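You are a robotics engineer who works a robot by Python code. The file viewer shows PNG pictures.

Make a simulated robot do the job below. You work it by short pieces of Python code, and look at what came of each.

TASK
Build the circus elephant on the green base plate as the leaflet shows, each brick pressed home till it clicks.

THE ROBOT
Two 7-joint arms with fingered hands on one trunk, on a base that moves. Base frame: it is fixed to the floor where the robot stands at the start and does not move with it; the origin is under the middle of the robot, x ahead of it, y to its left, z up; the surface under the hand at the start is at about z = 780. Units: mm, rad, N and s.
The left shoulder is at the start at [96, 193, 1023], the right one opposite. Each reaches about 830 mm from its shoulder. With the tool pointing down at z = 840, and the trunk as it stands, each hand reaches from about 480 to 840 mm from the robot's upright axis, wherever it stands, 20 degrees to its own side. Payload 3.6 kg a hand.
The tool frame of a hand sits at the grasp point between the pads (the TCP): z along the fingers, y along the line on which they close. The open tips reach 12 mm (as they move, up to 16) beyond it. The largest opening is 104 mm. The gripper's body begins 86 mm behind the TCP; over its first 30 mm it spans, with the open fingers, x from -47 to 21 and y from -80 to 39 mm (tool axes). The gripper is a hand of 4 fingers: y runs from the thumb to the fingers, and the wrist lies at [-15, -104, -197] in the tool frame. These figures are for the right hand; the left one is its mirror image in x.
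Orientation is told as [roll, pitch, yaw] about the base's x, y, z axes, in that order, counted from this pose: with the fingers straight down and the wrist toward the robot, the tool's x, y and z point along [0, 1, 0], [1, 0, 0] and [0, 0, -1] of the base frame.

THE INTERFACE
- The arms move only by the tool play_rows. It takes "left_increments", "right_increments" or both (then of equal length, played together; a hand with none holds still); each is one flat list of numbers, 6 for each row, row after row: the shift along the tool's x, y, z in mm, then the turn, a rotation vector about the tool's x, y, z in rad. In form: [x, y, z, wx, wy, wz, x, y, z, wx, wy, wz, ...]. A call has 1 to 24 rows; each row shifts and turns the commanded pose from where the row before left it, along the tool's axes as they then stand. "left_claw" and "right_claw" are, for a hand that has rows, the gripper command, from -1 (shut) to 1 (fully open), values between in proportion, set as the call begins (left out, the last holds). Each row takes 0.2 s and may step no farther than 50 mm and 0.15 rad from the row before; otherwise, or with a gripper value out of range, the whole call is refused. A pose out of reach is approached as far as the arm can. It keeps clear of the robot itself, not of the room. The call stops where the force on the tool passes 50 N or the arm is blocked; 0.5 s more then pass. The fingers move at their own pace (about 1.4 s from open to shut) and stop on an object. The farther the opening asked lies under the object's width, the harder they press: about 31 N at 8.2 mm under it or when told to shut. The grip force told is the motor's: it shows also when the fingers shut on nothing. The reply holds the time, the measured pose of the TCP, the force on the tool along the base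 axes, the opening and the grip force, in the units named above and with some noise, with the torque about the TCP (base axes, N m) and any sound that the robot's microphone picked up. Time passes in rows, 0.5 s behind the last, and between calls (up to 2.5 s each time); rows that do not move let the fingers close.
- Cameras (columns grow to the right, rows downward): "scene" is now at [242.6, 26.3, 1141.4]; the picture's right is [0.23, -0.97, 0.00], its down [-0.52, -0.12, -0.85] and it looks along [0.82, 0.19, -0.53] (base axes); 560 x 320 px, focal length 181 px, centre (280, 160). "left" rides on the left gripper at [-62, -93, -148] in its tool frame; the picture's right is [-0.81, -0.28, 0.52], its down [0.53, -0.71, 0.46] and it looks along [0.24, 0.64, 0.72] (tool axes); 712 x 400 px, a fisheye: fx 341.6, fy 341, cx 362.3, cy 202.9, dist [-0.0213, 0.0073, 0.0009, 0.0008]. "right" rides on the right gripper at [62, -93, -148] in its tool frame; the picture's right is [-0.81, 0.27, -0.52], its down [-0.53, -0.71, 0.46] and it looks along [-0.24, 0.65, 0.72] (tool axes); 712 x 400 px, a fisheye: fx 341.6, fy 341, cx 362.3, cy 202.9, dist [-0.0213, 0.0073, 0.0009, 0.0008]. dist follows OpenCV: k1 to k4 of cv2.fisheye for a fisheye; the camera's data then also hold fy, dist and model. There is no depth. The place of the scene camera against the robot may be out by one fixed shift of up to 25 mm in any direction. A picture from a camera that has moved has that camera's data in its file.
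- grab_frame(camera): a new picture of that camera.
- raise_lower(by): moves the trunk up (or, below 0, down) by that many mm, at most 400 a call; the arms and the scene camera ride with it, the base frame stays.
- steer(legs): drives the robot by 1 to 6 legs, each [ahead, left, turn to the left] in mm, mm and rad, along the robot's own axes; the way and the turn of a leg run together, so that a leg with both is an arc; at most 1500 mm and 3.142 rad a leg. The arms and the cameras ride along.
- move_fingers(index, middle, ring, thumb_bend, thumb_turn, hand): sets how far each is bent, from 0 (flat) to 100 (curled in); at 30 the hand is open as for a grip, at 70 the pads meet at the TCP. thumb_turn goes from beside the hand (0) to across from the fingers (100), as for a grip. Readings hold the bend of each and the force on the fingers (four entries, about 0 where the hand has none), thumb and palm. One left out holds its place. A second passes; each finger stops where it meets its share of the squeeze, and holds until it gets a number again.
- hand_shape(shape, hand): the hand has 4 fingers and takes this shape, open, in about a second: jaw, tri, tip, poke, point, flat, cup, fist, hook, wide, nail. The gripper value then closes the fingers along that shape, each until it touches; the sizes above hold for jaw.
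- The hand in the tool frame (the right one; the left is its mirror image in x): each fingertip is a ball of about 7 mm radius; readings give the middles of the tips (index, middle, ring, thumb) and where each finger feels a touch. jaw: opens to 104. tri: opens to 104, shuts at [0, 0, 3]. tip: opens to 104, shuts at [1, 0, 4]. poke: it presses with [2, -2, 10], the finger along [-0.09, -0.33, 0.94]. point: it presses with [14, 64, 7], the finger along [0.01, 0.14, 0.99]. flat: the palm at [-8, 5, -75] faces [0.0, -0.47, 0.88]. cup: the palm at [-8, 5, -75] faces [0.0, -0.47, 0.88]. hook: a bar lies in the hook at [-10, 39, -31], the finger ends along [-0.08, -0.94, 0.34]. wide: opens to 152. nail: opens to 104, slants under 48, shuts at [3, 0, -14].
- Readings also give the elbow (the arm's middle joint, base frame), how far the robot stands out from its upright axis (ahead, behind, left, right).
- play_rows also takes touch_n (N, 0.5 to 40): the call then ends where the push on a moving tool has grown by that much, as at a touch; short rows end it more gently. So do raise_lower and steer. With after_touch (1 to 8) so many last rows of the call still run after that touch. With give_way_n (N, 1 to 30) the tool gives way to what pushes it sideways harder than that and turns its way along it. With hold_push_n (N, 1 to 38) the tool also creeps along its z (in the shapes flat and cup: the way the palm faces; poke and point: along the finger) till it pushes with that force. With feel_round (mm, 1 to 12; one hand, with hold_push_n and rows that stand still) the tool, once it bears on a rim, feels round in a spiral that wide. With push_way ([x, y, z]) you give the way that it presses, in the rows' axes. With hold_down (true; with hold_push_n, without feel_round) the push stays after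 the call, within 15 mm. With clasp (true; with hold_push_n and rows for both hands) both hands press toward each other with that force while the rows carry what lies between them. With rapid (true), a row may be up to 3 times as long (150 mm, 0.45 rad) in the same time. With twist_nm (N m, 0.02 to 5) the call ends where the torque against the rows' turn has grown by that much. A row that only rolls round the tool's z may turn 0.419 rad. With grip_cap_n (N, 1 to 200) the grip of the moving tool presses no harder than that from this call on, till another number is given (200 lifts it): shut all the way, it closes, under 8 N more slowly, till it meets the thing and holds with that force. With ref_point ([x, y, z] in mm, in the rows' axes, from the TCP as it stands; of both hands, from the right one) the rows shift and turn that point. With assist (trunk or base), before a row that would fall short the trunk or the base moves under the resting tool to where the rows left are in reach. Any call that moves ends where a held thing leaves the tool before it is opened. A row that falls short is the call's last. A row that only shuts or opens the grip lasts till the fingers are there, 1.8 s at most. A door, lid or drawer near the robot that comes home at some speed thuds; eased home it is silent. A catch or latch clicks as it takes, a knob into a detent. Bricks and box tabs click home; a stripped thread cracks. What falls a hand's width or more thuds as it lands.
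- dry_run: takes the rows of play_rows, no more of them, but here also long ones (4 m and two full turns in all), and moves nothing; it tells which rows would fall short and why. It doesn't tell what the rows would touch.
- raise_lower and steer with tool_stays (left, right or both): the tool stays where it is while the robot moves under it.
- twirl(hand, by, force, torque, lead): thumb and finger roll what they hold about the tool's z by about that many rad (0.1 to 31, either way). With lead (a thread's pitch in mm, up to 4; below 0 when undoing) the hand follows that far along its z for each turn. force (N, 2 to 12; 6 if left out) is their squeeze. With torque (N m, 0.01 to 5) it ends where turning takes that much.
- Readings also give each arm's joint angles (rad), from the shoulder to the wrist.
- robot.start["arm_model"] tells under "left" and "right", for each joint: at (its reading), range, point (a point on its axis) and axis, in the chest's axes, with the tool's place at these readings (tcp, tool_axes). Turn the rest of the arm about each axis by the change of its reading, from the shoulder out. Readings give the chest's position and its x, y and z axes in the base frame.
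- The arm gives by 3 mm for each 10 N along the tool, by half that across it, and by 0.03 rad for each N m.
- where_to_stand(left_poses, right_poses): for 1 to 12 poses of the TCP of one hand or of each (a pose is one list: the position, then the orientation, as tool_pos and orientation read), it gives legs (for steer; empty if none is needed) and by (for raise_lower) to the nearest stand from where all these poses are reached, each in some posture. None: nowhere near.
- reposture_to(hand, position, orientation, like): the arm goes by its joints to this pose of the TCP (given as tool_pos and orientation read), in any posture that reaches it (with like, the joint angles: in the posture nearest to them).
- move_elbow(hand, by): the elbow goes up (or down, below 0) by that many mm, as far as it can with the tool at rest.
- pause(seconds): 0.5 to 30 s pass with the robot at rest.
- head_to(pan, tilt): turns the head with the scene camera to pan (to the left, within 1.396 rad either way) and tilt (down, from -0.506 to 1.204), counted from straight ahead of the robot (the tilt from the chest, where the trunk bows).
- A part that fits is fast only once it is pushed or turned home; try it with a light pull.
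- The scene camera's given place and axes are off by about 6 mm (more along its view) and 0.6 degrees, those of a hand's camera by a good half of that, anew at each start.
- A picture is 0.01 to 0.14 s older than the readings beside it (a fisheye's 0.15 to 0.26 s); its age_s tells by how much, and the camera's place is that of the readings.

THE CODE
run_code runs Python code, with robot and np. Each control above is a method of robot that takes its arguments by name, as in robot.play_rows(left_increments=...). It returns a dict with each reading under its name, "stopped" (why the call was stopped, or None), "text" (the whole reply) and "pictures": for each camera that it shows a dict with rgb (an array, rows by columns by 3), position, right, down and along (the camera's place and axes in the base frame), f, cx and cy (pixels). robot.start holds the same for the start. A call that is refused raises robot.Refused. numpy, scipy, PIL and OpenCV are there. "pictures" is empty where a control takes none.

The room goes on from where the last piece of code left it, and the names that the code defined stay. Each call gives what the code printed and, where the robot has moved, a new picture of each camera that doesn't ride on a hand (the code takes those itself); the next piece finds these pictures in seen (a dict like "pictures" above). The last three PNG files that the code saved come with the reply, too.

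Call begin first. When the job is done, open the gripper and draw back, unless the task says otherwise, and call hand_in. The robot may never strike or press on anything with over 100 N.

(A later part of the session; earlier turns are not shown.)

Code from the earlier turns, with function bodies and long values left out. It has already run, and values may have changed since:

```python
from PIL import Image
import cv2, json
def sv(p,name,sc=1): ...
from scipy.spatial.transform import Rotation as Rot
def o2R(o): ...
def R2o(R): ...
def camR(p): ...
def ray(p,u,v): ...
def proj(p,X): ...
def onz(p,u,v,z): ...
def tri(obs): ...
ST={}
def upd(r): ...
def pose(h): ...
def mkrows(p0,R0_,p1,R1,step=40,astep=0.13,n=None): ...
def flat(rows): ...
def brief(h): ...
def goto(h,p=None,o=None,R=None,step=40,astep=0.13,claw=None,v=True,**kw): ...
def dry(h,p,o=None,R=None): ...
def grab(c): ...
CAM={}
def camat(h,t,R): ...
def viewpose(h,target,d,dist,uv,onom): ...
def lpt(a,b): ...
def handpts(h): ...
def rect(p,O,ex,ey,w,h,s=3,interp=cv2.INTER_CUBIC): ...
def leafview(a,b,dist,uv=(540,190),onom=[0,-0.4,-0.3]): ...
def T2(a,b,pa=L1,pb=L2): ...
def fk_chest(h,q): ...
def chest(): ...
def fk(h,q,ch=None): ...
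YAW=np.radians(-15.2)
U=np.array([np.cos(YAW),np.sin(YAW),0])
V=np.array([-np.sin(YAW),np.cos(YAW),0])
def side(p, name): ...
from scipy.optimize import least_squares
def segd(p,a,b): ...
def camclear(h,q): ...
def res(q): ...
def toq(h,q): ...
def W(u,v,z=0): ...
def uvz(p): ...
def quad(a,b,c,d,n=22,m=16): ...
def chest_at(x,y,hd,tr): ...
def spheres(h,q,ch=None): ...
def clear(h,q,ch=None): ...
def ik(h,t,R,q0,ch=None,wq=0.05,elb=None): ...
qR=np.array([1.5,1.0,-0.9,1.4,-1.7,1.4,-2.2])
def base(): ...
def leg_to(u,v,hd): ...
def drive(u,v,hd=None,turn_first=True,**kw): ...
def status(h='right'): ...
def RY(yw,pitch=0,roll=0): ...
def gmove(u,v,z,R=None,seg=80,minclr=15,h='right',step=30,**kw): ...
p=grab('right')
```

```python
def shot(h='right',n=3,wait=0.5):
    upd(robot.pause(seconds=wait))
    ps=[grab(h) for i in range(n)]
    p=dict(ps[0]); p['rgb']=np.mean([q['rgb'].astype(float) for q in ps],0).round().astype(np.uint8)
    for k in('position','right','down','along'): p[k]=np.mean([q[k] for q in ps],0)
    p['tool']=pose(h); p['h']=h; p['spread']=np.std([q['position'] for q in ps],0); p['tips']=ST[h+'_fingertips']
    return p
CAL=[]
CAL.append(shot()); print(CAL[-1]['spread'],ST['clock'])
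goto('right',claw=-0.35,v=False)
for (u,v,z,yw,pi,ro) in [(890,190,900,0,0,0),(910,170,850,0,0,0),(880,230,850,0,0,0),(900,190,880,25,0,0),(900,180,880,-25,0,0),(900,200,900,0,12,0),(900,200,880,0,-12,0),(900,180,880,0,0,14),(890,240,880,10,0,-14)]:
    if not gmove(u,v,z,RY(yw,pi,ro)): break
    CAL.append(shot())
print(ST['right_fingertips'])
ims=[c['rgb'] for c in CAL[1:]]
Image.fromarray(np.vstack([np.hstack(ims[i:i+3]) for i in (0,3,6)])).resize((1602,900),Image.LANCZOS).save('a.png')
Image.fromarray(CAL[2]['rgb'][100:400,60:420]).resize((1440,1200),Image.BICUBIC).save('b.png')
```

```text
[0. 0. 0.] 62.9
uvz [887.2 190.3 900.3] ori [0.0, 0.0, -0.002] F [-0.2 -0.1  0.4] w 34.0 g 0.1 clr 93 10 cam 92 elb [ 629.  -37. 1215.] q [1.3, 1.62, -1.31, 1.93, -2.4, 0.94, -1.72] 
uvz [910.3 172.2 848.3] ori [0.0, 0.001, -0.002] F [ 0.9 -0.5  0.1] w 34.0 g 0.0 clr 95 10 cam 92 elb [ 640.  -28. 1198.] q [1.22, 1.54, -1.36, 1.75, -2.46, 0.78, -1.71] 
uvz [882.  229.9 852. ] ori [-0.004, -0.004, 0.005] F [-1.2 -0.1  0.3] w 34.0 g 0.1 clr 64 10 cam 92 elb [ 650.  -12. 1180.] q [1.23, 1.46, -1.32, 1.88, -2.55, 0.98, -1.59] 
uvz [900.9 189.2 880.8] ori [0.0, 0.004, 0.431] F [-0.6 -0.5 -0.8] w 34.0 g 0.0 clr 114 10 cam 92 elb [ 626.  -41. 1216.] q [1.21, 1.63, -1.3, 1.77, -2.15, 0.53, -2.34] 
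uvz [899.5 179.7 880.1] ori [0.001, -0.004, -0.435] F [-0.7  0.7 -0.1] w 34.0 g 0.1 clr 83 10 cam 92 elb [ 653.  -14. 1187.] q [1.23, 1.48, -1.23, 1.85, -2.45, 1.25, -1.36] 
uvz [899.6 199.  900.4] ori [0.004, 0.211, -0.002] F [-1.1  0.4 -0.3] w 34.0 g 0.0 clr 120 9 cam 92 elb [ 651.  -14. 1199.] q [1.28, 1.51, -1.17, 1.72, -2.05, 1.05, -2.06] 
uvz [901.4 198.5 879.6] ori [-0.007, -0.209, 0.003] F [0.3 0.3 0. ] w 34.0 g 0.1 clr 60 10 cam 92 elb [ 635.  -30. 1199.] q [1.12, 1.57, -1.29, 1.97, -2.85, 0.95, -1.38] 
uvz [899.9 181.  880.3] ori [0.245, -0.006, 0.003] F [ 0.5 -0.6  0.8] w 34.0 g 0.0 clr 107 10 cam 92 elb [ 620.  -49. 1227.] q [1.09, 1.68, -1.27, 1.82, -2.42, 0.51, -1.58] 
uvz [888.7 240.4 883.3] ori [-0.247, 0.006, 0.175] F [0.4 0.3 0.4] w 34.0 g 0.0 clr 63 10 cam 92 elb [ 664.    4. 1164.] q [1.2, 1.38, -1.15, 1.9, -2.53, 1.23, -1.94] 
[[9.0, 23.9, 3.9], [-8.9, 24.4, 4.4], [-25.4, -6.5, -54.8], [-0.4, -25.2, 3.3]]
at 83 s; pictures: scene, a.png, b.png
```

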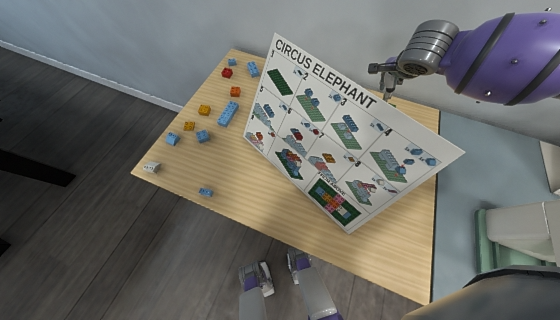

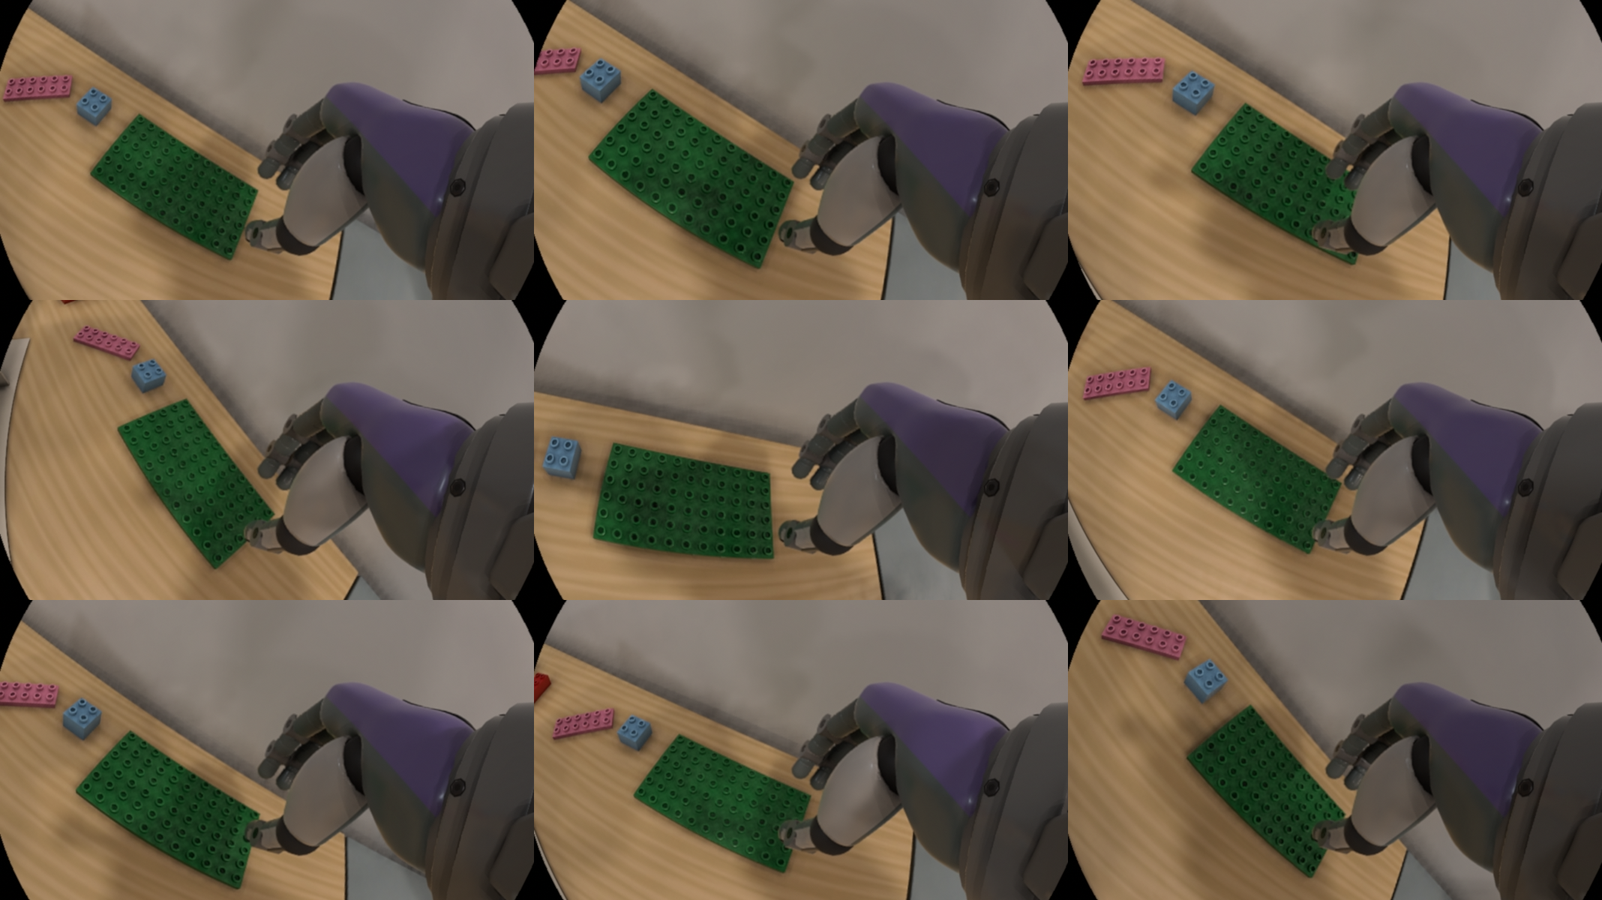

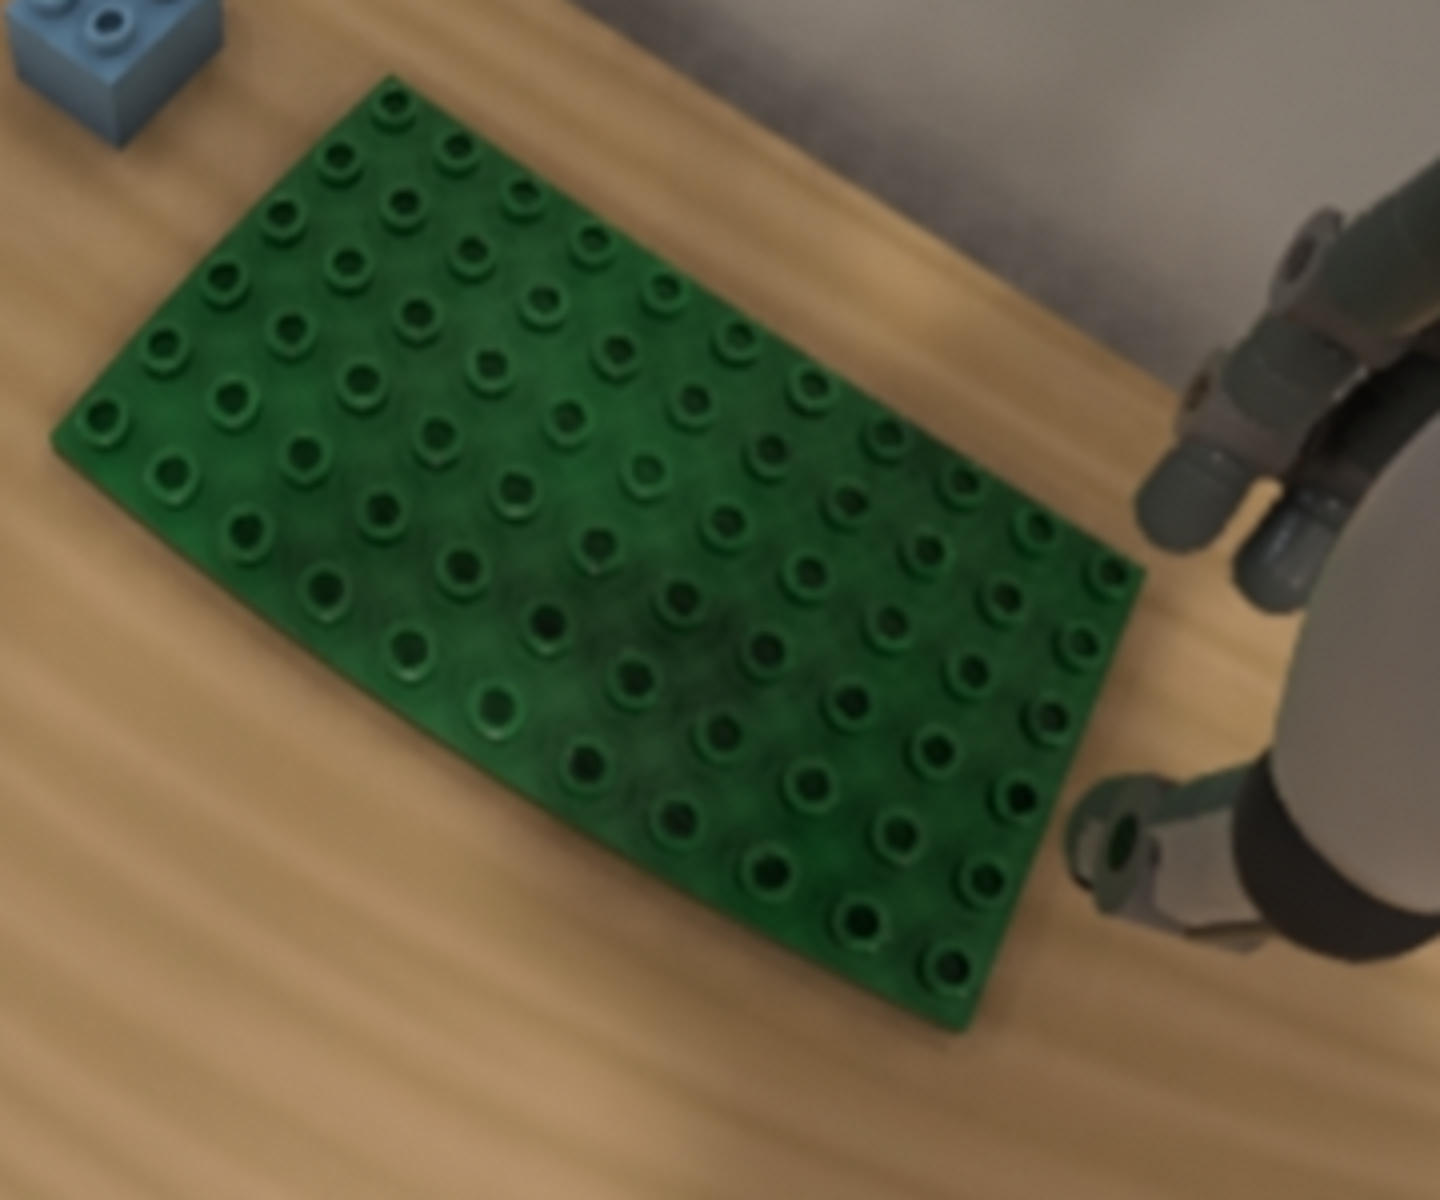

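```python
from scipy import ndimage as ndi
SS=5
def mktempl(ri=2.9,ro=4.6,blur=0.7):
    g=(np.arange(-24,25))/SS; r=np.hypot(*np.meshgrid(g,g))
    t=np.where(r<ri,-1.,np.where(r<ro,0.6,0.)); t=ndi.gaussian_filter(t,blur*SS); return t.astype(np.float32)
TP=mktempl()
def samp(p,X,img=None):
    uv=proj(p,X).astype(np.float32); img=p['rgb'] if img is None else img
    return cv2.remap(img,uv[...,0]-0.5,uv[...,1]-0.5,cv2.INTER_CUBIC)
def gray(p):
    if 'g' not in p: p['g']=np.log(p['rgb'].astype(np.float32).sum(2)+15).astype(np.float32)
    return p['g']
def findstud(p,X,ex=U,ey=V,srch=4):
    n=24+int(srch*SS); g=np.arange(-n,n+1)/SS; a,b=np.meshgrid(g,g)
    pt=samp(p,X+a[...,None]*ex+b[...,None]*ey,gray(p))
    m=cv2.matchTemplate(pt,TP,cv2.TM_CCOEFF_NORMED); j,i=np.unravel_index(m.argmax(),m.shape)
    if not(0<i<m.shape[1]-1 and 0<j<m.shape[0]-1): return None,0,None
    di=0.5*(m[j,i-1]-m[j,i+1])/(m[j,i-1]-2*m[j,i]+m[j,i+1]); dj=0.5*(m[j-1,i]-m[j+1,i])/(m[j-1,i]-2*m[j,i]+m[j+1,i])
    c=(m.shape[0]-1)/2; Y=X+(i+di-c)/SS*ex+(j+dj-c)/SS*ey
    return proj(p,Y),float(m[j,i]),Y
def axes(yw): # plate axes for yaw offset (rad) from U
    return U*np.cos(yw)+V*np.sin(yw), -U*np.sin(yw)+V*np.cos(yw)
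p=CAL[2]
cs=[onz(p,60+u/4,100+v/4,787) for u,v in [(395,102),(102,415),(950,968),(1110,572)]]
print([uvz(c) for c in cs])
def isgreen(p,uv):
    u,v=int(uv[0]),int(uv[1])
    if not(8<u<704 and 8<v<392): return False
    c=p['rgb'][v-4:v+5,u-4:u+5].reshape(-1,3).astype(float); return np.mean((c[:,1]>1.25*c[:,0])&(c[:,1]>1.1*c[:,2]))>0.8
c0=uvz(np.mean(cs,0))
def studs(pl,pitch):
    eu,ev=axes(pl[3]); return np.array([W(*pl[:3])+(r-2.5)*pitch*eu+(c-5)*pitch*ev for c in range(11) for r in range(6)])
def recam(p,x):
    q=dict(p); M=camR(p); M2=M@Rot.from_rotvec(x[3:6]).as_matrix(); q.update(position=p['position']+M@x[:3],right=M2[:,0],down=M2[:,1],along=M2[:,2]); return q
par=np.r_[np.zeros(6),c0,0,15.8]
for it in range(3):
    obs=[]
    Sx=studs(par[6:10],par[10])
    for k,p in enumerate(CAL):
        gray(p); q=recam(p,par[:6])
        for i,X in enumerate(Sx):
            if not isgreen(q,proj(q,X)): continue
            uv,s,_=findstud(q,X,srch=5 if it==0 else 3)
            if s>0.6: obs.append((k,i,uv))
    def res(x):
        Sx=studs(x[6:10],x[10]); out=[]
        for k,p in enumerate(CAL):
            ii=[o[1] for o in obs if o[0]==k]
            if ii: out.append((proj(recam(p,x[:6]),Sx[ii])-np.array([o[2] for o in obs if o[0]==k])).ravel())
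        return np.concatenate(out)
    s=least_squares(res,par,loss='soft_l1',f_scale=0.7,x_scale=[1,1,1,.005,.005,.005,1,1,1,.005,.1]); par=s.x
    print(len(obs),np.round(par,4).tolist(),np.sqrt(np.mean(s.fun**2)))
e=s.fun.reshape(-1,2); kk=np.array([o[0] for o in obs])
for k in range(len(CAL)): print(k,(kk==k).sum(),np.round(e[kk==k].mean(0),2).tolist(),np.round(e[kk==k].std(0),2).tolist())
```

```text
[array([959. , 333.3, 787. ]), array([876.8, 334.4, 787. ]), array([875.1, 169.3, 787. ]), array([957.7, 169.1, 787. ])]
557 [-0.7258, 2.182, 7.4542, 0.0024, -0.0047, 0.0013, 916.5453, 248.7792, 788.4267, -0.0063, 15.8968] 0.9950227152585244
611 [-0.2269, 2.3291, 7.4303, 0.0025, -0.0052, 0.005, 916.7321, 248.6005, 788.8005, -0.0088, 15.9362] 0.5551601251080774
603 [-0.2136, 2.3031, 7.4589, 0.0024, -0.0052, 0.005, 916.733, 248.5979, 788.8222, -0.0088, 15.9347] 0.5544649526900478
0 57 [-0.01, -0.22] [0.2, 0.21]
1 66 [0.08, 0.06] [0.22, 0.19]
2 66 [0.79, 0.58] [0.29, 0.23]
3 44 [0.09, -0.79] [0.27, 0.33]
4 62 [-0.83, -0.37] [0.15, 0.22]
5 66 [-0.48, -0.29] [0.17, 0.19]
6 64 [0.61, 0.59] [0.3, 0.22]
7 61 [-0.99, -0.27] [0.19, 0.19]
8 63 [0.06, 0.61] [0.16, 0.17]
9 54 [0.48, -0.09] [0.26, 0.13]
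at 83 s; pictures: none, as the robot has not moved
```

```python
XC=par[:6].copy(); PL=par[6:10].copy(); PITCH=16.0
# refit with pitch 16
def res2(x): return res(np.r_[x,16.0])
s=least_squares(res2,par[:10],loss='soft_l1',f_scale=0.7,x_scale=[1,1,1,.005,.005,.005,1,1,1,.005]); print(np.round(s.x,4).tolist(),np.sqrt(np.mean(s.fun**2)))
XC=s.x[:6].copy(); PL=s.x[6:10].copy()
# camera vs tool readings
rel=np.array([np.r_[p['tool'][1].T@(p['position']-p['tool'][0]),Rot.from_matrix(CAM['right']['R'].T@p['tool'][1].T@camR(p)).as_rotvec()*1000] for p in CAL]); print(rel)
def pnp(p,Xs,uvs,prior=0.02):
    f=lambda x: np.r_[(proj(recam(p,x),Xs)-uvs).ravel(),x[:3]*prior,x[3:]*200*prior]
    s=least_squares(f,np.zeros(6),loss='soft_l1',f_scale=0.5,x_scale=[1,1,1,.005,.005,.005]); return recam(p,s.x),s.x,np.sqrt(np.mean(s.fun[:-6]**2))
def platefix(p,srch=4,prior=0.05,v=True):
    gray(p); q=recam(p,XC); q0=q; Sx=studs(PL,PITCH)
    for it in range(2):
        Xs=[];uv=[]
        for X in Sx:
            if not isgreen(q,proj(q,X)): continue
            a,s,_=findstud(q,X,srch=srch if it==0 else 2)
            if s>0.6: Xs.append(X);uv.append(a)
        q,x,e=pnp(q0,np.array(Xs),np.array(uv),prior)
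    if v: print('platefix n',len(Xs),'rms',round(e,2),'dx',x[:3],np.round(x[3:],4).tolist())
    return q
CF=[platefix(p) for p in CAL]
def layout(nu,nv): return np.array([[(i-(nu-1)/2)*PITCH,(j-(nv-1)/2)*PITCH] for i in range(nu) for j in range(nv)])
def fitbrick(ps,lay,x0,freez=False,srch=5,thr=0.55,v=True):
    x=np.array(x0,float) # u,v,ztop,yaw(rad)
    def pts(x):
        eu,ev=axes(x[3]); return W(*x[:3])+lay[:,:1]*eu+lay[:,1:]*ev
    for it in range(3):
        ob=[]
        for p in ps:
            for i,X in enumerate(pts(x)):
                uv=proj(p,X)
                if not(12<uv[0]<700 and 12<uv[1]<388): continue
                a,s,_=findstud(p,X,srch=srch if it==0 else 2.5)
                if s>thr: ob.append((p,i,a))
        f=lambda y: np.r_[np.concatenate([proj(p,pts(y)[i])-a for p,i,a in ob]),(y[2]-x0[2])*(0.001 if freez else 30)]
        s=least_squares(f,x,loss='soft_l1',f_scale=0.5,x_scale=[1,1,1,.02]); x=s.x
    if v: print('fit',x[:3].round(2).tolist(),'yaw',round(np.degrees(x[3]),2),'n',len(ob),'rms',round(np.sqrt(np.mean(s.fun**2)),2))
    return x
q=CF[0]
cs=[uvz(onz(q,u/2,v/2,804)) for u,v in [(320,341),(346,357),(328,382),(301,364)]]; print(cs)
cp_=[uvz(onz(q,u/2,v/2,791)) for u,v in [(104,308),(243,299),(242,328),(100,335)]]; print(cp_)
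xb=fitbrick(CF,layout(2,2),np.r_[np.mean(cs,0),np.arctan2(*(cs[0]-cs[3])[1::-1])],freez=True)
xp=fitbrick(CF,layout(6,2),np.r_[np.mean(cp_,0),np.arctan2(*(cp_[1]-cp_[0])[1::-1])],freez=True)
```

```text
[-0.0824, 2.0645, 6.6368, 0.0029, -0.0053, 0.0047, 916.8947, 248.8425, 788.7815, -0.0083] 0.5591168903865614
[[  60.3  -91.8 -146.6   -0.8    0.6   -0.1]
 [  60.6  -90.7 -147.     1.     0.7   -0.8]
 [  60.8  -90.3 -148.4   -1.     0.1    1.5]
 [  60.3  -92.9 -149.5   -1.4   -0.9    2.7]
 [  59.2  -92.6 -147.7   -0.1    0.5   -0.1]
 [  60.1  -93.2 -148.     2.1   -0.4    1.1]
 [  62.1  -91.2 -146.8    2.1    2.1    0.3]
 [  60.6  -93.9 -147.8    0.3    0.7   -0.3]
 [  60.9  -92.8 -147.     0.9    0.3   -1.3]
 [  61.1  -91.8 -147.4   -0.7    1.     2.6]]
platefix n 58 rms 0.2 dx [ 1.3  0.6 -0.5] [0.0025, -0.0031, 0.0021]
platefix n 66 rms 0.18 dx [-1.2  0.6 -1. ] [0.0023, 0.0054, -0.0003]
platefix n 66 rms 0.16 dx [-0.2  0.3 -0.7] [0.0009, 0.0048, -0.0027]
platefix n 46 rms 0.19 dx [-2.   0.3  0.8] [0.0034, 0.0066, -0.0014]
platefix n 61 rms 0.15 dx [-1.3 -0.6 -0. ] [-0.0007, 0.0024, -0.0025]
platefix n 66 rms 0.13 dx [-0.9 -0.9 -0. ] [-0.0029, 0.0022, -0.0013]
platefix n 64 rms 0.21 dx [ 1.4  0.8 -0.5] [0.0016, -0.0025, -0.001]
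platefix n 64 rms 0.16 dx [-1.8  0.3 -0.8] [0.0034, 0.0047, -0.0018]
platefix n 62 rms 0.16 dx [-0.7 -0.4 -0.1] [-0.003, 0.0027, -0.0017]
platefix n 58 rms 0.15 dx [-0.1 -0.2 -0.7] [0.0008, 0.002, -0.0028]
[array([942.2, 392.9, 804. ]), array([943.1, 377.1, 804. ]), array([926.8, 376.2, 804. ]), array([926.4, 392.7, 804. ])]
[array([890.8, 507.5, 791. ]), array([942.9, 447.4, 791. ]), array([929.5, 435.9, 791. ]), array([878.6, 497.2, 791. ])]
fit [936.03, 385.75, 800.88] yaw 2.97 n 40 rms 0.15
fit [911.75, 473.85, 787.18] yaw -49.39 n 97 rms 0.28
at 83 s; pictures: none, as the robot has not moved
```

```python
CAL0=CAL
def fromtool(p):
    q=dict(p); t,R=p['tool']; M=R@CAM[p['h']]['R']; q.update(position=t+R@CAM[p['h']]['p'],right=M[:,0],down=M[:,1],along=M[:,2]); return q
CAL=[fromtool(p) for p in CAL0]
s=least_squares(res2,par[:10],loss='soft_l1',f_scale=0.7,x_scale=[1,1,1,.005,.005,.005,1,1,1,.005]); print(np.round(s.x,4).tolist(),np.sqrt(np.mean(s.fun**2)))
e=s.fun.reshape(-1,2)
for k in range(len(CAL)): print(k,(kk==k).sum(),np.round(e[kk==k].mean(0),2).tolist(),np.round(e[kk==k].std(0),2).tolist())
XT=s.x.copy()
CAL=CAL0
for i in range(5):
    upd(robot.pause(seconds=0.5)); p=grab('right'); t,R=pose('right'); print(uvz(t),ST['right_orientation'],uvz(p['position']),R.T@(p['position']-t),ST['right_joint angles'],ST['chest position'],uvz(fk('right',ST['right_joint angles'])[0]))
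```

```text
[4.7786, 0.3294, 2.0441, -0.0044, -0.0097, 0.0081, 915.3938, 247.8646, 792.9189, -0.0138] 0.9166620548857815
0 57 [0.57, -0.16] [0.26, 0.21]
1 66 [0.97, -1.13] [0.29, 0.32]
2 66 [1.62, -1.14] [0.22, 0.22]
3 44 [-0.27, -0.36] [0.35, 0.22]
4 62 [-0.45, 0.95] [0.2, 0.22]
5 66 [0.25, 0.52] [0.19, 0.17]
6 64 [-0.64, -0.51] [0.25, 0.25]
7 61 [-1.22, 0.81] [0.3, 0.29]
8 63 [-1.79, 0.59] [0.39, 0.19]
9 54 [0.51, 0.1] [0.19, 0.17]
[888.7 240.7 883.2] [-0.245, 0.006, -0.09] [ 782.6  318.3 1011.8] [  61.   -91.7 -147.3] [1.197, 1.377, -1.148, 1.895, -2.534, 1.225, -1.941] [351.3, 240.7, 1226.5] [889.3 238.5 883.1]
[888.7 240.6 883.2] [-0.245, 0.006, -0.09] [ 782.6  318.2 1011.8] [  61.   -91.7 -147.3] [1.197, 1.377, -1.148, 1.895, -2.534, 1.225, -1.941] [351.3, 240.7, 1226.5] [889.3 238.5 883.1]
[888.7 240.6 883.2] [-0.245, 0.006, -0.09] [ 782.6  318.2 1011.8] [  61.   -91.7 -147.3] [1.197, 1.377, -1.148, 1.895, -2.534, 1.225, -1.941] [351.3, 240.7, 1226.5] [889.3 238.5 883.1]
[888.7 240.6 883.2] [-0.245, 0.006, -0.09] [ 782.6  318.3 1011.8] [  61.1  -91.7 -147.3] [1.197, 1.377, -1.148, 1.895, -2.534, 1.225, -1.941] [351.3, 240.7, 1226.5] [889.3 238.5 883.1]
[888.7 240.6 883.2] [-0.245, 0.006, -0.09] [ 782.6  318.3 1011.8] [  61.1  -91.7 -147.3] [1.197, 1.377, -1.148, 1.895, -2.534, 1.225, -1.941] [351.3, 240.7, 1226.5] [889.3 238.5 883.1]
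at 86 s; pictures: scene
```

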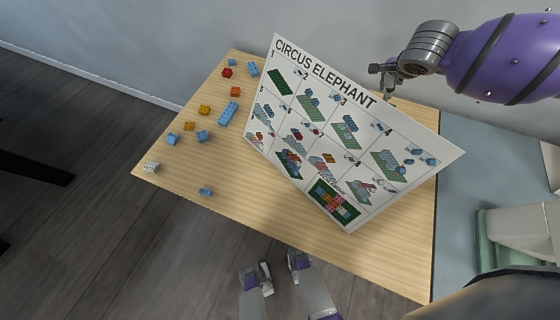

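```python
CAM['right']['p']=rel[:,:3].mean(0); CAM['right']['R']=CAM['right']['R']@Rot.from_rotvec(rel[:,3:].mean(0)/1000).as_matrix()
CC=dict(p=CAM['right']['p']+CAM['right']['R']@XC[:3],R=CAM['right']['R']@Rot.from_rotvec(XC[3:]).as_matrix()); print(CC['p'])
def toolof(q):
    R=camR(q)@CC['R'].T; return q['position']-R@CC['p'],R
def rel_move(d,rv=(0,0,0),n=None,step=10,h='right',Rt=None,tail=0,**kw):
    # d: shift in U,V,z ; rv: world rotvec in U,V,z
    Ra=pose(h)[1] if Rt is None else Rt
    rows=mkrows(np.zeros(3),Ra,W(*d),Rot.from_rotvec(W(*rv)).as_matrix()@Ra,step=step,astep=0.08,n=n)+[np.zeros(6)]*tail
    return upd(robot.play_rows(**{h+'_increments':flat(rows)},**kw))
gmove(905,110,860,RY(0)) and gmove(905,110,805)
r=rel_move([0,0,-24],step=1,touch_n=2.5); status(); print(r['text'].split('right_tool_pos')[1][:900])
p=shot(); q=platefix(p); print(uvz(toolof(q)[0]),uvz(toolof(recam(p,XC))[0])); status()
def draw(p,segs=(),pts=(),crop=None,sc=4,name='a.png',col=(255,255,0),ret=False):
    x0,y0,x1,y1=crop or (0,0,712,400)
    im=np.array(Image.fromarray(p['rgb'][y0:y1,x0:x1]).resize((int((x1-x0)*sc),int((y1-y0)*sc)),Image.BICUBIC))
    f=lambda X: np.round((proj(p,X)-[x0,y0])*sc*16-8).astype(np.int32)
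    for sg in segs:
        sg=np.asarray(sg); 
        if len(sg)==2: sg=np.linspace(sg[0],sg[1],8)
        cv2.polylines(im,[f(sg)],False,col,1,cv2.LINE_AA,4)
    for X in pts: cv2.circle(im,tuple(int(a) for a in f(X)),24,(255,0,0),-1,cv2.LINE_AA,4)
    if ret: return im
    Image.fromarray(im).save(name)
def ballsil(p,c,r):
    d=c-p['position']; d/=np.linalg.norm(d); a=np.cross(d,[0,0,1.]); a/=np.linalg.norm(a); b=np.cross(d,a); th=np.linspace(0,2*np.pi,30)
    return c+r*(np.cos(th)[:,None]*a+np.sin(th)[:,None]*b)
t,R=toolof(q)
draw(q,[ballsil(q,t+R@np.array(x),7) for x in p['tips']],crop=(280,170,480,370),sc=4)
rel_move([0,0,30])
```

```text
[  57.9  -89.3 -141.8]
uvz [906.1 109.  859.7] ori [0.002, -0.003, 0.001] F [ 0.2 -0.3  0. ] w 34.0 g 0.0 clr 118 10 cam 91 elb [ 620.  -46. 1230.] q [1.01, 1.69, -1.25, 1.75, -2.43, 0.6, -1.72] 
uvz [903.8 109.8 804. ] ori [-0.001, -0.004, 0.0] F [-0.1 -0.7 -0.4] w 34.0 g 0.0 clr 105 10 cam 91 elb [ 637.  -34. 1201.] q [0.96, 1.58, -1.31, 1.64, -2.61, 0.55, -1.56] 
uvz [905.9 109.3 791.7] ori [-0.001, -0.004, 0.0] F [-0.6  0.   0. ] w 34.3 g 0.1 clr 104 10 cam 91 elb [ 634.  -29. 1193.] q [0.95, 1.55, -1.31, 1.61, -2.64, 0.53, -1.53] stopped in row 16 (right hand): the force on the tool changed by as much as was asked; the commanded pose now lies on the row's line, as far along as the tool got
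: [902.9, -132.0, 791.7]
right_orientation: [-0.001, -0.004, -0.265]
right_wrist_force: [-0.6, 0.2, 0.0]
right_moment: [-0.01, 0.0, 0.02]
right_width: 34.3
right_finger_force: 0.1
right_shape: tri
right_bend: [57.0, 57.0, 95.0, 56.0, 100.0]
right_finger forces: [0.0, 0.1, 0.1, 0.0, 0.2, 0.0]
right_fingertips: [[9.0, 23.9, 3.9], [-7.7, 24.1, 3.0], [-25.4, -6.5, -54.8], [-0.4, -25.2, 3.3]]
right_joint angles: [0.948, 1.546, -1.312, 1.609, -2.642, 0.534, -1.532]
right_elbow: [604.1, -193.7, 1192.8]
right joints allow a turn about the tool's z of: [2.269, -0.349]
trunk travel left (down, up): [-448.0, 88.0]
robot x, y, heading: [311.1, 224.4, 0.438]
stands out: [429.0, 260.0, 486.0, 627.0]
chest position: [351.3, 240.8, 1226.5]
chest axes: [[0.8303, 0.3896, -0.3984], [-0.4248, 0.9053, 0.0], [0.3607, 0.1693, 0.9172]]
head pan, tilt: [-0.3, 1.15]
stops so far: 1
stopped in row 16 (right hand):
platefix n 63 rms 0.12 dx [-0.4  0.4 -0.7] [0.0024, 0.0008, 0.0017]
[904.4 109.9 792.5] [904.9 109.4 792.3]
uvz [906.  109.5 791.7] ori [-0.001, -0.004, 0.0] F [-0.7 -0.3  0. ] w 34.3 g 0.1 clr 104 10 cam 91 elb [ 634.  -29. 1193.] q [0.95, 1.55, -1.31, 1.61, -2.64, 0.53, -1.53]
at 94 s; pictures: scene, a.png
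```

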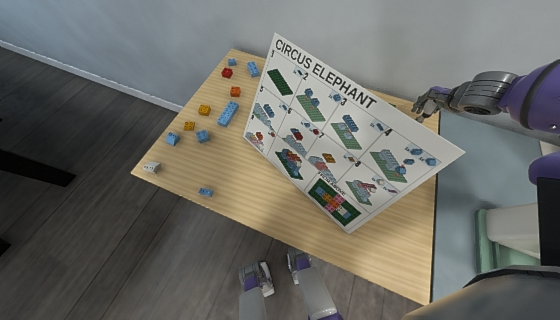

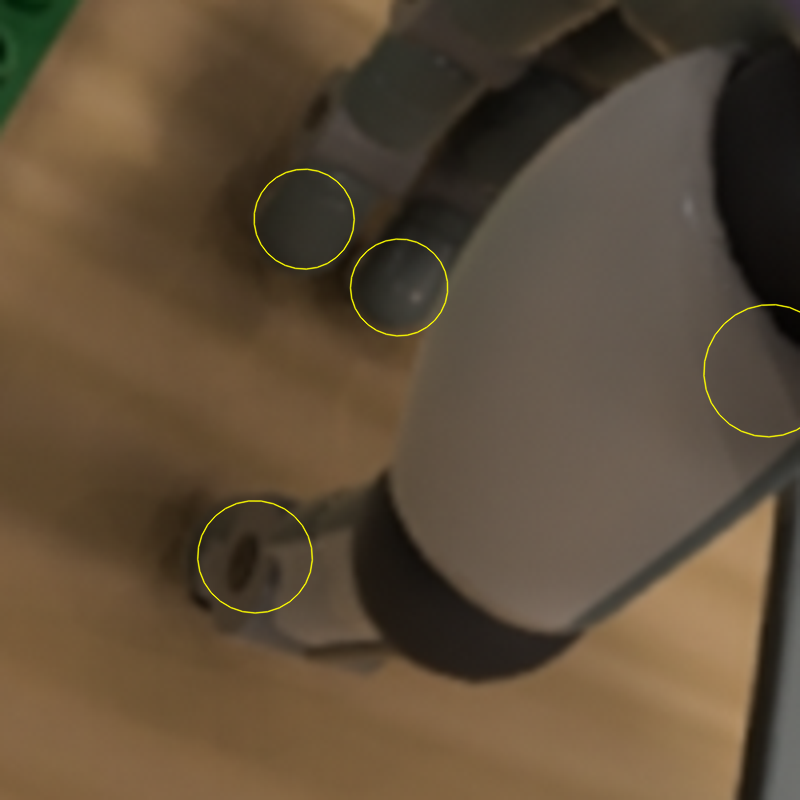

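```python
def boxfaces(a,b,h):
    # local: x along a, y along b, z 0..h ; returns verts, faces
    v=np.array([[sx*a/2,sy*b/2,z] for z in(0,h) for sx,sy in[(-1,-1),(1,-1),(1,1),(-1,1)]],float)
    f=[[3,2,1,0],[4,5,6,7],[0,1,5,4],[1,2,6,5],[2,3,7,6],[3,0,4,7]]
    return v,f
def slopefaces(a,b,h,lip=4.0,top=16):
    # slope descends toward +y ; flat top of length top at -y end
    pr=[(-b/2,0),(b/2,0),(b/2,lip),(-b/2+top,h),(-b/2,h)]
    v=np.array([[-a/2,y,z] for y,z in pr]+[[a/2,y,z] for y,z in pr],float)
    f=[[4,3,2,1,0],[5,6,7,8,9]]+[[i,(i+1)%5,(i+1)%5+5,i+5] for i in range(5)]
    return v,f
def visedges(vw,f,cam,minang=0.08):
    ctr=vw.mean(0); E={}
    for fc in f:
        P_=vw[fc]; n=np.cross(P_[1]-P_[0],P_[2]-P_[1]); n/=np.linalg.norm(n)
        if n@(P_.mean(0)-ctr)<0: n=-n
        d=cam-P_.mean(0); c=n@d/np.linalg.norm(d)
        for i in range(len(fc)):
            E.setdefault(tuple(sorted((fc[i],fc[(i+1)%len(fc)]))),[]).append(c)
    return [(k,min(c)<0) for k,c in E.items() if max(c)>0 and min(abs(np.array(c)))>minang]
def lin(p):
    if 'lin' not in p: p['lin']=p['rgb'].astype(np.float32)
    return p['lin']
def edgemeas(p,A,B,srch=3,spacing=2.5,mask=None,margin=2.5,minstr=4):
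    Ln=np.linalg.norm(B-A); n=max(2,int((Ln-2*margin)/spacing)+1); ts=np.linspace(margin/Ln,1-margin/Ln,n) if Ln>2*margin+0.5 else np.array([0.5])
    X=A+ts[:,None]*(B-A); uv=proj(p,X); tg=proj(p,X+(B-A)/Ln*0.5)-uv; tg/=np.linalg.norm(tg,axis=1)[:,None]; nr=np.c_[-tg[:,1],tg[:,0]]
    o=np.arange(-srch-1,srch+1.01,0.25); out=[]
    pr=0
    for dt in(-1,0,1):
        G=(uv[:,None]+o[None,:,None]*nr[:,None]+dt*tg[:,None]-0.5).astype(np.float32); pr=pr+cv2.remap(lin(p),G[...,0],G[...,1],cv2.INTER_CUBIC)/3
    gr=np.linalg.norm(ndi.gaussian_filter1d(pr,2.5,axis=1,order=1,mode='nearest'),axis=2)*4
    for i in range(len(ts)):
        if not(8<uv[i,0]<704 and 8<uv[i,1]<392): continue
        if mask is not None and mask[int(uv[i,1]),int(uv[i,0])]: continue
        g=gr[i]; j=4+(g[4:-4]*np.exp(-0.5*(o[4:-4]/srch)**2*0.5)).argmax()
        while 1<j<len(g)-2 and max(g[j-1],g[j+1])>g[j]: j+=1 if g[j+1]>g[j-1] else -1
        if j<=3 or j>=len(g)-4 or g[j]<minstr: continue
        dj=0.5*(g[j-1]-g[j+1])/(g[j-1]-2*g[j]+g[j+1]-1e-9)
        out.append((ts[i],uv[i]+(o[j]+dj*0.25)*nr[i],nr[i],g[j]))
    return out
def edgefit(ps,model,x0,xs,prior=None,srch=(4,2.5,2),mask=None,sil_only=False,v=True,extra=None,minstr=4,skip=None):
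    # model(x,p)->(verts world, faces)
    x=np.array(x0,float)
    for sr in srch:
        ob=[]
        for p in ps:
            vw,f=model(x,p); I=[];J=[];T=[];M=[];N=[];Wt=[]
            for (i,j),sil in visedges(vw,f,p['position']):
                if sil_only and not sil: continue
                if skip and skip(i,j): continue
                for t,m,n,g in edgemeas(p,vw[i],vw[j],sr,mask=mask,minstr=minstr): I.append(i);J.append(j);T.append(t);M.append(m);N.append(n);Wt.append(min(1,g/12))
            if I: ob.append((p,np.array(I),np.array(J),np.array(T)[:,None],np.array(M),np.array(N),np.array(Wt)))
        def f(y):
            o=[]
            for p,I,J,T,M,N,Wt in ob:
                vw,_=model(y,p); o.append(((proj(p,vw[I]*(1-T)+vw[J]*T)-M)*N).sum(1)*Wt)
            if extra is not None: o.append(extra(y))
            if prior is not None: o.append((y-np.array(x0))*prior)
            return np.concatenate(o)
        s=least_squares(f,x,loss='cauchy',f_scale=0.5,x_scale=xs); x=s.x
    if v: print('edgefit',np.round(x,3).tolist(),'n',sum(len(o[1]) for o in ob),'med',round(float(np.median(abs(s.fun))),2))
    return x
def place3(vf,x):
    v,f=vf; eu,ev=axes(x[3]); return W(*x[:3])+v[:,:1]*eu+v[:,1:2]*ev+v[:,2:]*np.array([0,0,1.]),f
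def wire(vf,p): 
    vw,f=vf; return [vw[[i,j]] for (i,j),s in visedges(vw,f,p['position'],0)]
CF.append(q)
mb=lambda x,p: place3(boxfaces(x[4],x[4],x[5]),x)
xe=edgefit(CF,mb,[xb[0],xb[1],779,xb[3],31.8,19.2],[1,1,1,.02,1,1])
mp=lambda x,p: place3(boxfaces(x[4],x[5],x[6]),x)
xpe=edgefit(CF,mp,[xp[0],xp[1],779,xp[3],95.8,31.8,6.4],[1,1,1,.02,1,1,1])
xg=edgefit([CF[i] for i in(1,2,5,7,10)],mp,[PL[0],PL[1],779,PL[3],95.8,175.8,5],[1,1,1,.02,1,1,1])
def cropat(p,X,w,h):
    u,v=proj(p,X).astype(int); x0=int(np.clip(u-w//2,0,712-w)); y0=int(np.clip(v-h//2,0,400-h)); return (x0,y0,x0+w,y0+h)
ims=[draw(CF[i],wire(mb(xe,0),CF[i])+wire(mp(xpe,0),CF[i])+wire(mp(xg,0),CF[i]),crop=cropat(CF[i],W(915,400,790),260,130),sc=5,ret=True) for i in(3,9)]
Image.fromarray(np.vstack(ims)).save('a.png')
```

```text
edgefit [935.867, 385.602, 777.854, 0.054, 31.611, 18.624] n 868 med 0.18
edgefit [912.256, 474.977, 781.248, -0.861, 95.849, 32.072, -0.013] n 1113 med 0.21
edgefit [918.176, 248.918, 779.263, -0.01, 98.629, 178.057, 0.24] n 1345 med 0.21
at 94 s; pictures: a.png
```

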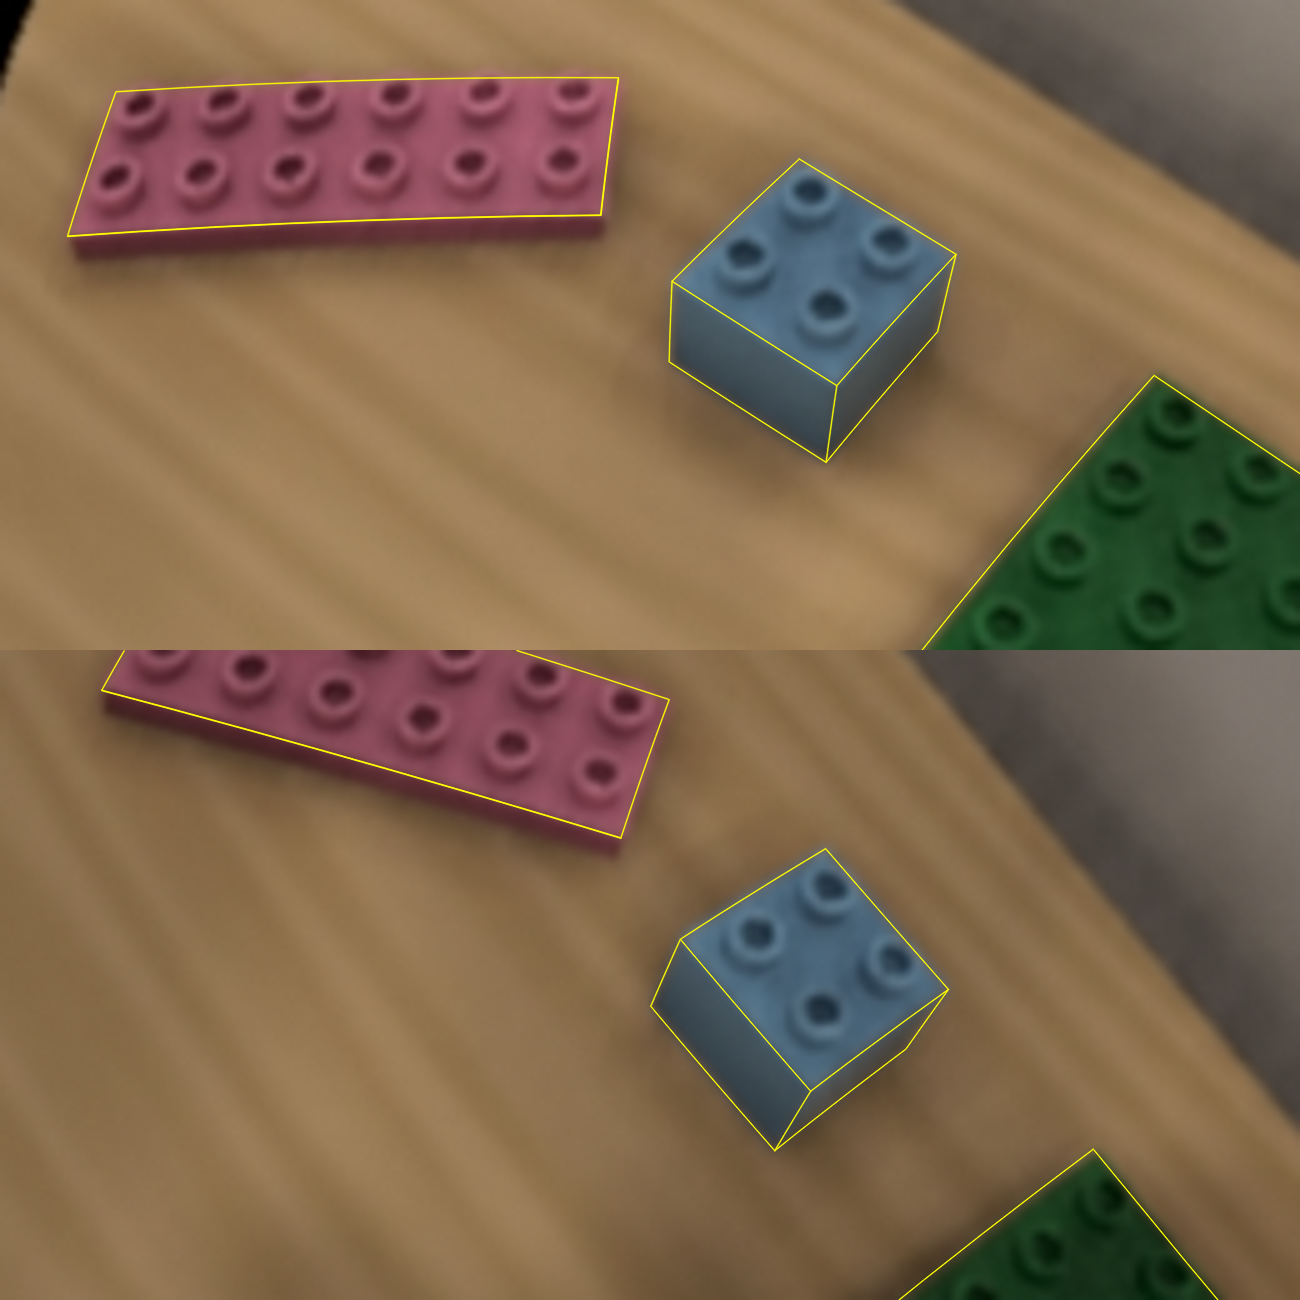

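```python
def claw(w,h='right',n=1,**kw):
    return upd(robot.play_rows(**{h+'_increments':[0.]*6*n,h+'_claw':float(np.clip(w/52-1,-1,1))},**kw))
for z in (880,830,797):
    q_,e=ik('right',W(936,385.7,z),RY(3),np.array(ST['right_joint angles'])); print(z,e,clear('right',q_).min(),clear('right',q_).argmin())
gmove(915,200,900,RY(0)); claw(50)
gmove(930,340,900,RY(3)) and gmove(936,385.7,840,RY(3),seg=40)
p=shot(); q=recam(p,XC); gray(q)
x1=fitbrick([q],layout(2,2),[936,385.7,801.5,0.05]); print(uvz(toolof(q)[0]))
mb=lambda x,p: place3(boxfaces(31.7,31.7,19.0),x)
draw(q,wire(mb([x1[0],x1[1],778.2,x1[3]],0),q),sc=2)
```

```text
880 7.853121330227291e-05 55.071812830936395 4
830 0.000288183666114138 35.197483639562435 5
797 0.00033695446571662736 22.19843140067249 5
uvz [914.9 201.1 899.7] ori [0.001, 0.007, -0.002] F [-0.5 -0.  -0.2] w 33.8 g 0.1 clr 105 10 cam 91 elb [ 643.  -26. 1202.] q [1.11, 1.54, -1.07, 1.82, -2.35, 0.95, -1.82] 
uvz [929.2 338.8 900.4] ori [-0.008, 0.0, 0.051] F [-0.2  0.  -1. ] w 49.0 g 0.0 clr 64 4 cam 91 elb [ 685.   68. 1129.] q [1.27, 1.13, -1.02, 1.66, -2.47, 1.24, -1.9] 
uvz [936.4 387.  840.1] ori [0.008, -0.003, 0.054] F [0.1 0.4 0.3] w 48.9 g 0.1 clr 28 5 cam 91 elb [ 695.  117. 1096.] q [1.28, 0.94, -1.11, 1.46, -2.58, 1.15, -1.84] 
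fit [935.6, 385.76, 801.5] yaw 2.85 n 4 rms 0.06
[935.3 386.9 839.8]
at 101 s; pictures: scene, a.png
```

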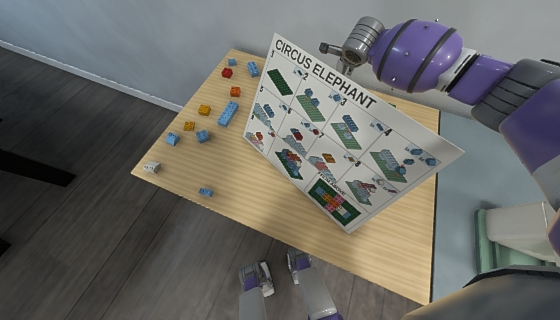

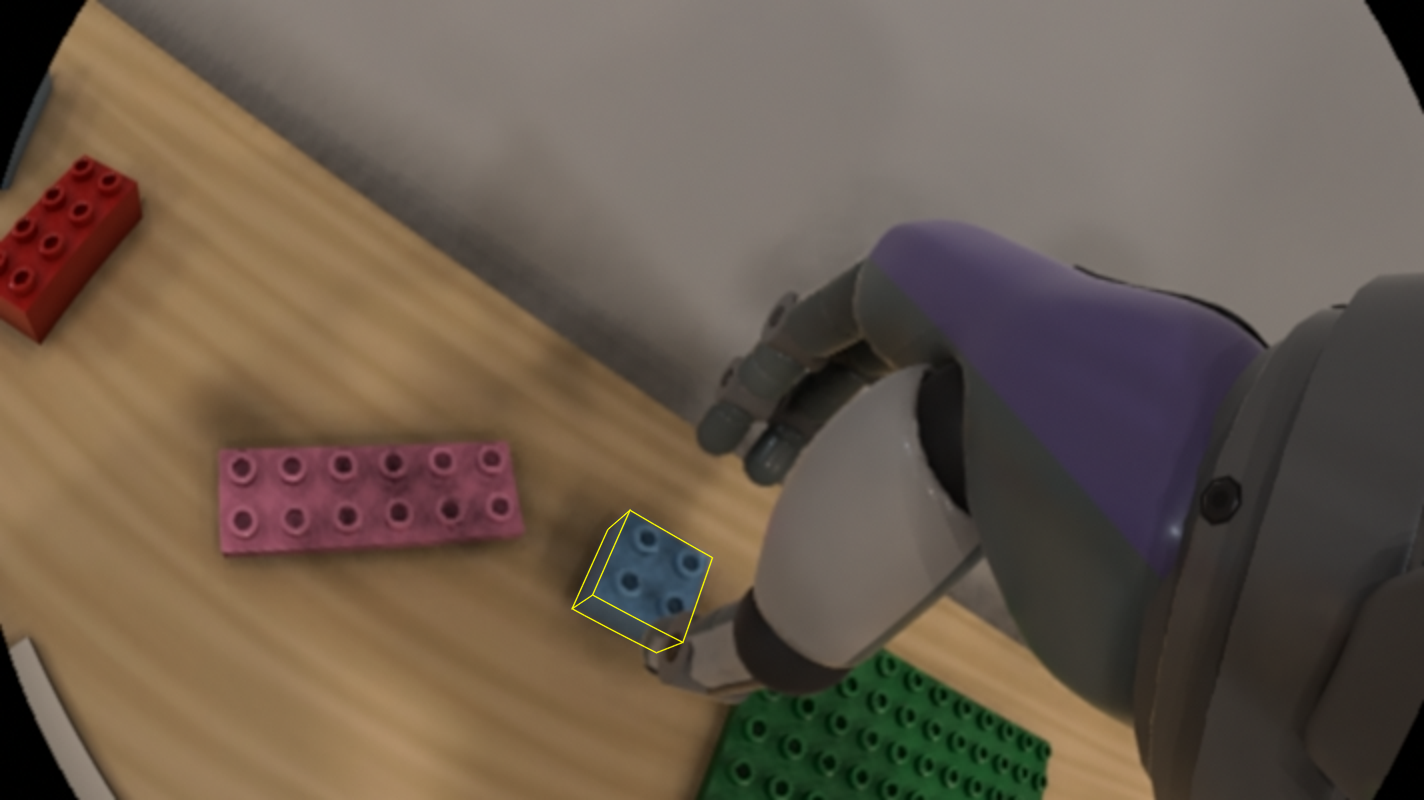

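```python
upd(robot.move_elbow(hand='right',by=80)); status()
def servo_to(u,v,z,R,h='right',fix=False,step=8,**kw):
    p=shot(n=1); q=platefix(p,v=False) if fix else recam(p,XC); t,Rt=toolof(q)
    rv=Rot.from_matrix(R@Rt.T).as_rotvec(); d=np.array([u,v,z])-uvz(t)
    return rel_move(d,uvz(rv),step=step,Rt=Rt,**kw)
servo_to(935.7,385.7,812,RY(2.9)); status()
servo_to(935.7,385.7,797.5,RY(2.9),step=3,touch_n=4); status()
p=shot(); q=recam(p,XC); gray(q); t,Rt=toolof(q); print(uvz(t),np.degrees(R2o(Rt)-[0,0,YAW]))
x1=fitbrick([q],layout(2,2),[936,385.7,801.5,0.05]); 
draw(q,wire(mb([x1[0],x1[1],778.2,x1[3]],0),q),crop=(270,170,470,370),sc=4)
```

```text
uvz [935.3 387.2 839.6] ori [0.008, -0.003, 0.054] F [0.5 0.7 0.5] w 48.9 g 0.0 clr 58 10 cam 91 elb [ 721.  135. 1175.] q [1.81, 0.96, -1.92, 1.46, -2.38, 0.94, -1.54] 
uvz [935.2 385.6 813. ] ori [-0.002, 0.002, 0.054] F [-0.  -1.   0.6] w 48.9 g 0.0 clr 52 10 cam 91 elb [ 720.  146. 1162.] q [1.75, 0.92, -1.92, 1.39, -2.4, 0.91, -1.52] 
uvz [935.4 385.7 797.9] ori [0.0, 0.002, 0.054] F [ 0.2  0.1 -0.6] w 48.9 g 0.1 clr 49 10 cam 91 elb [ 720.  152. 1150.] q [1.72, 0.9, -1.92, 1.35, -2.42, 0.88, -1.5] 
[935.6 386.2 796.5] [-0.3  0.   3.1]
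fit [935.55, 386.11, 801.5] yaw 3.32 n 4 rms 0.27
at 107 s; pictures: scene, a.png
```

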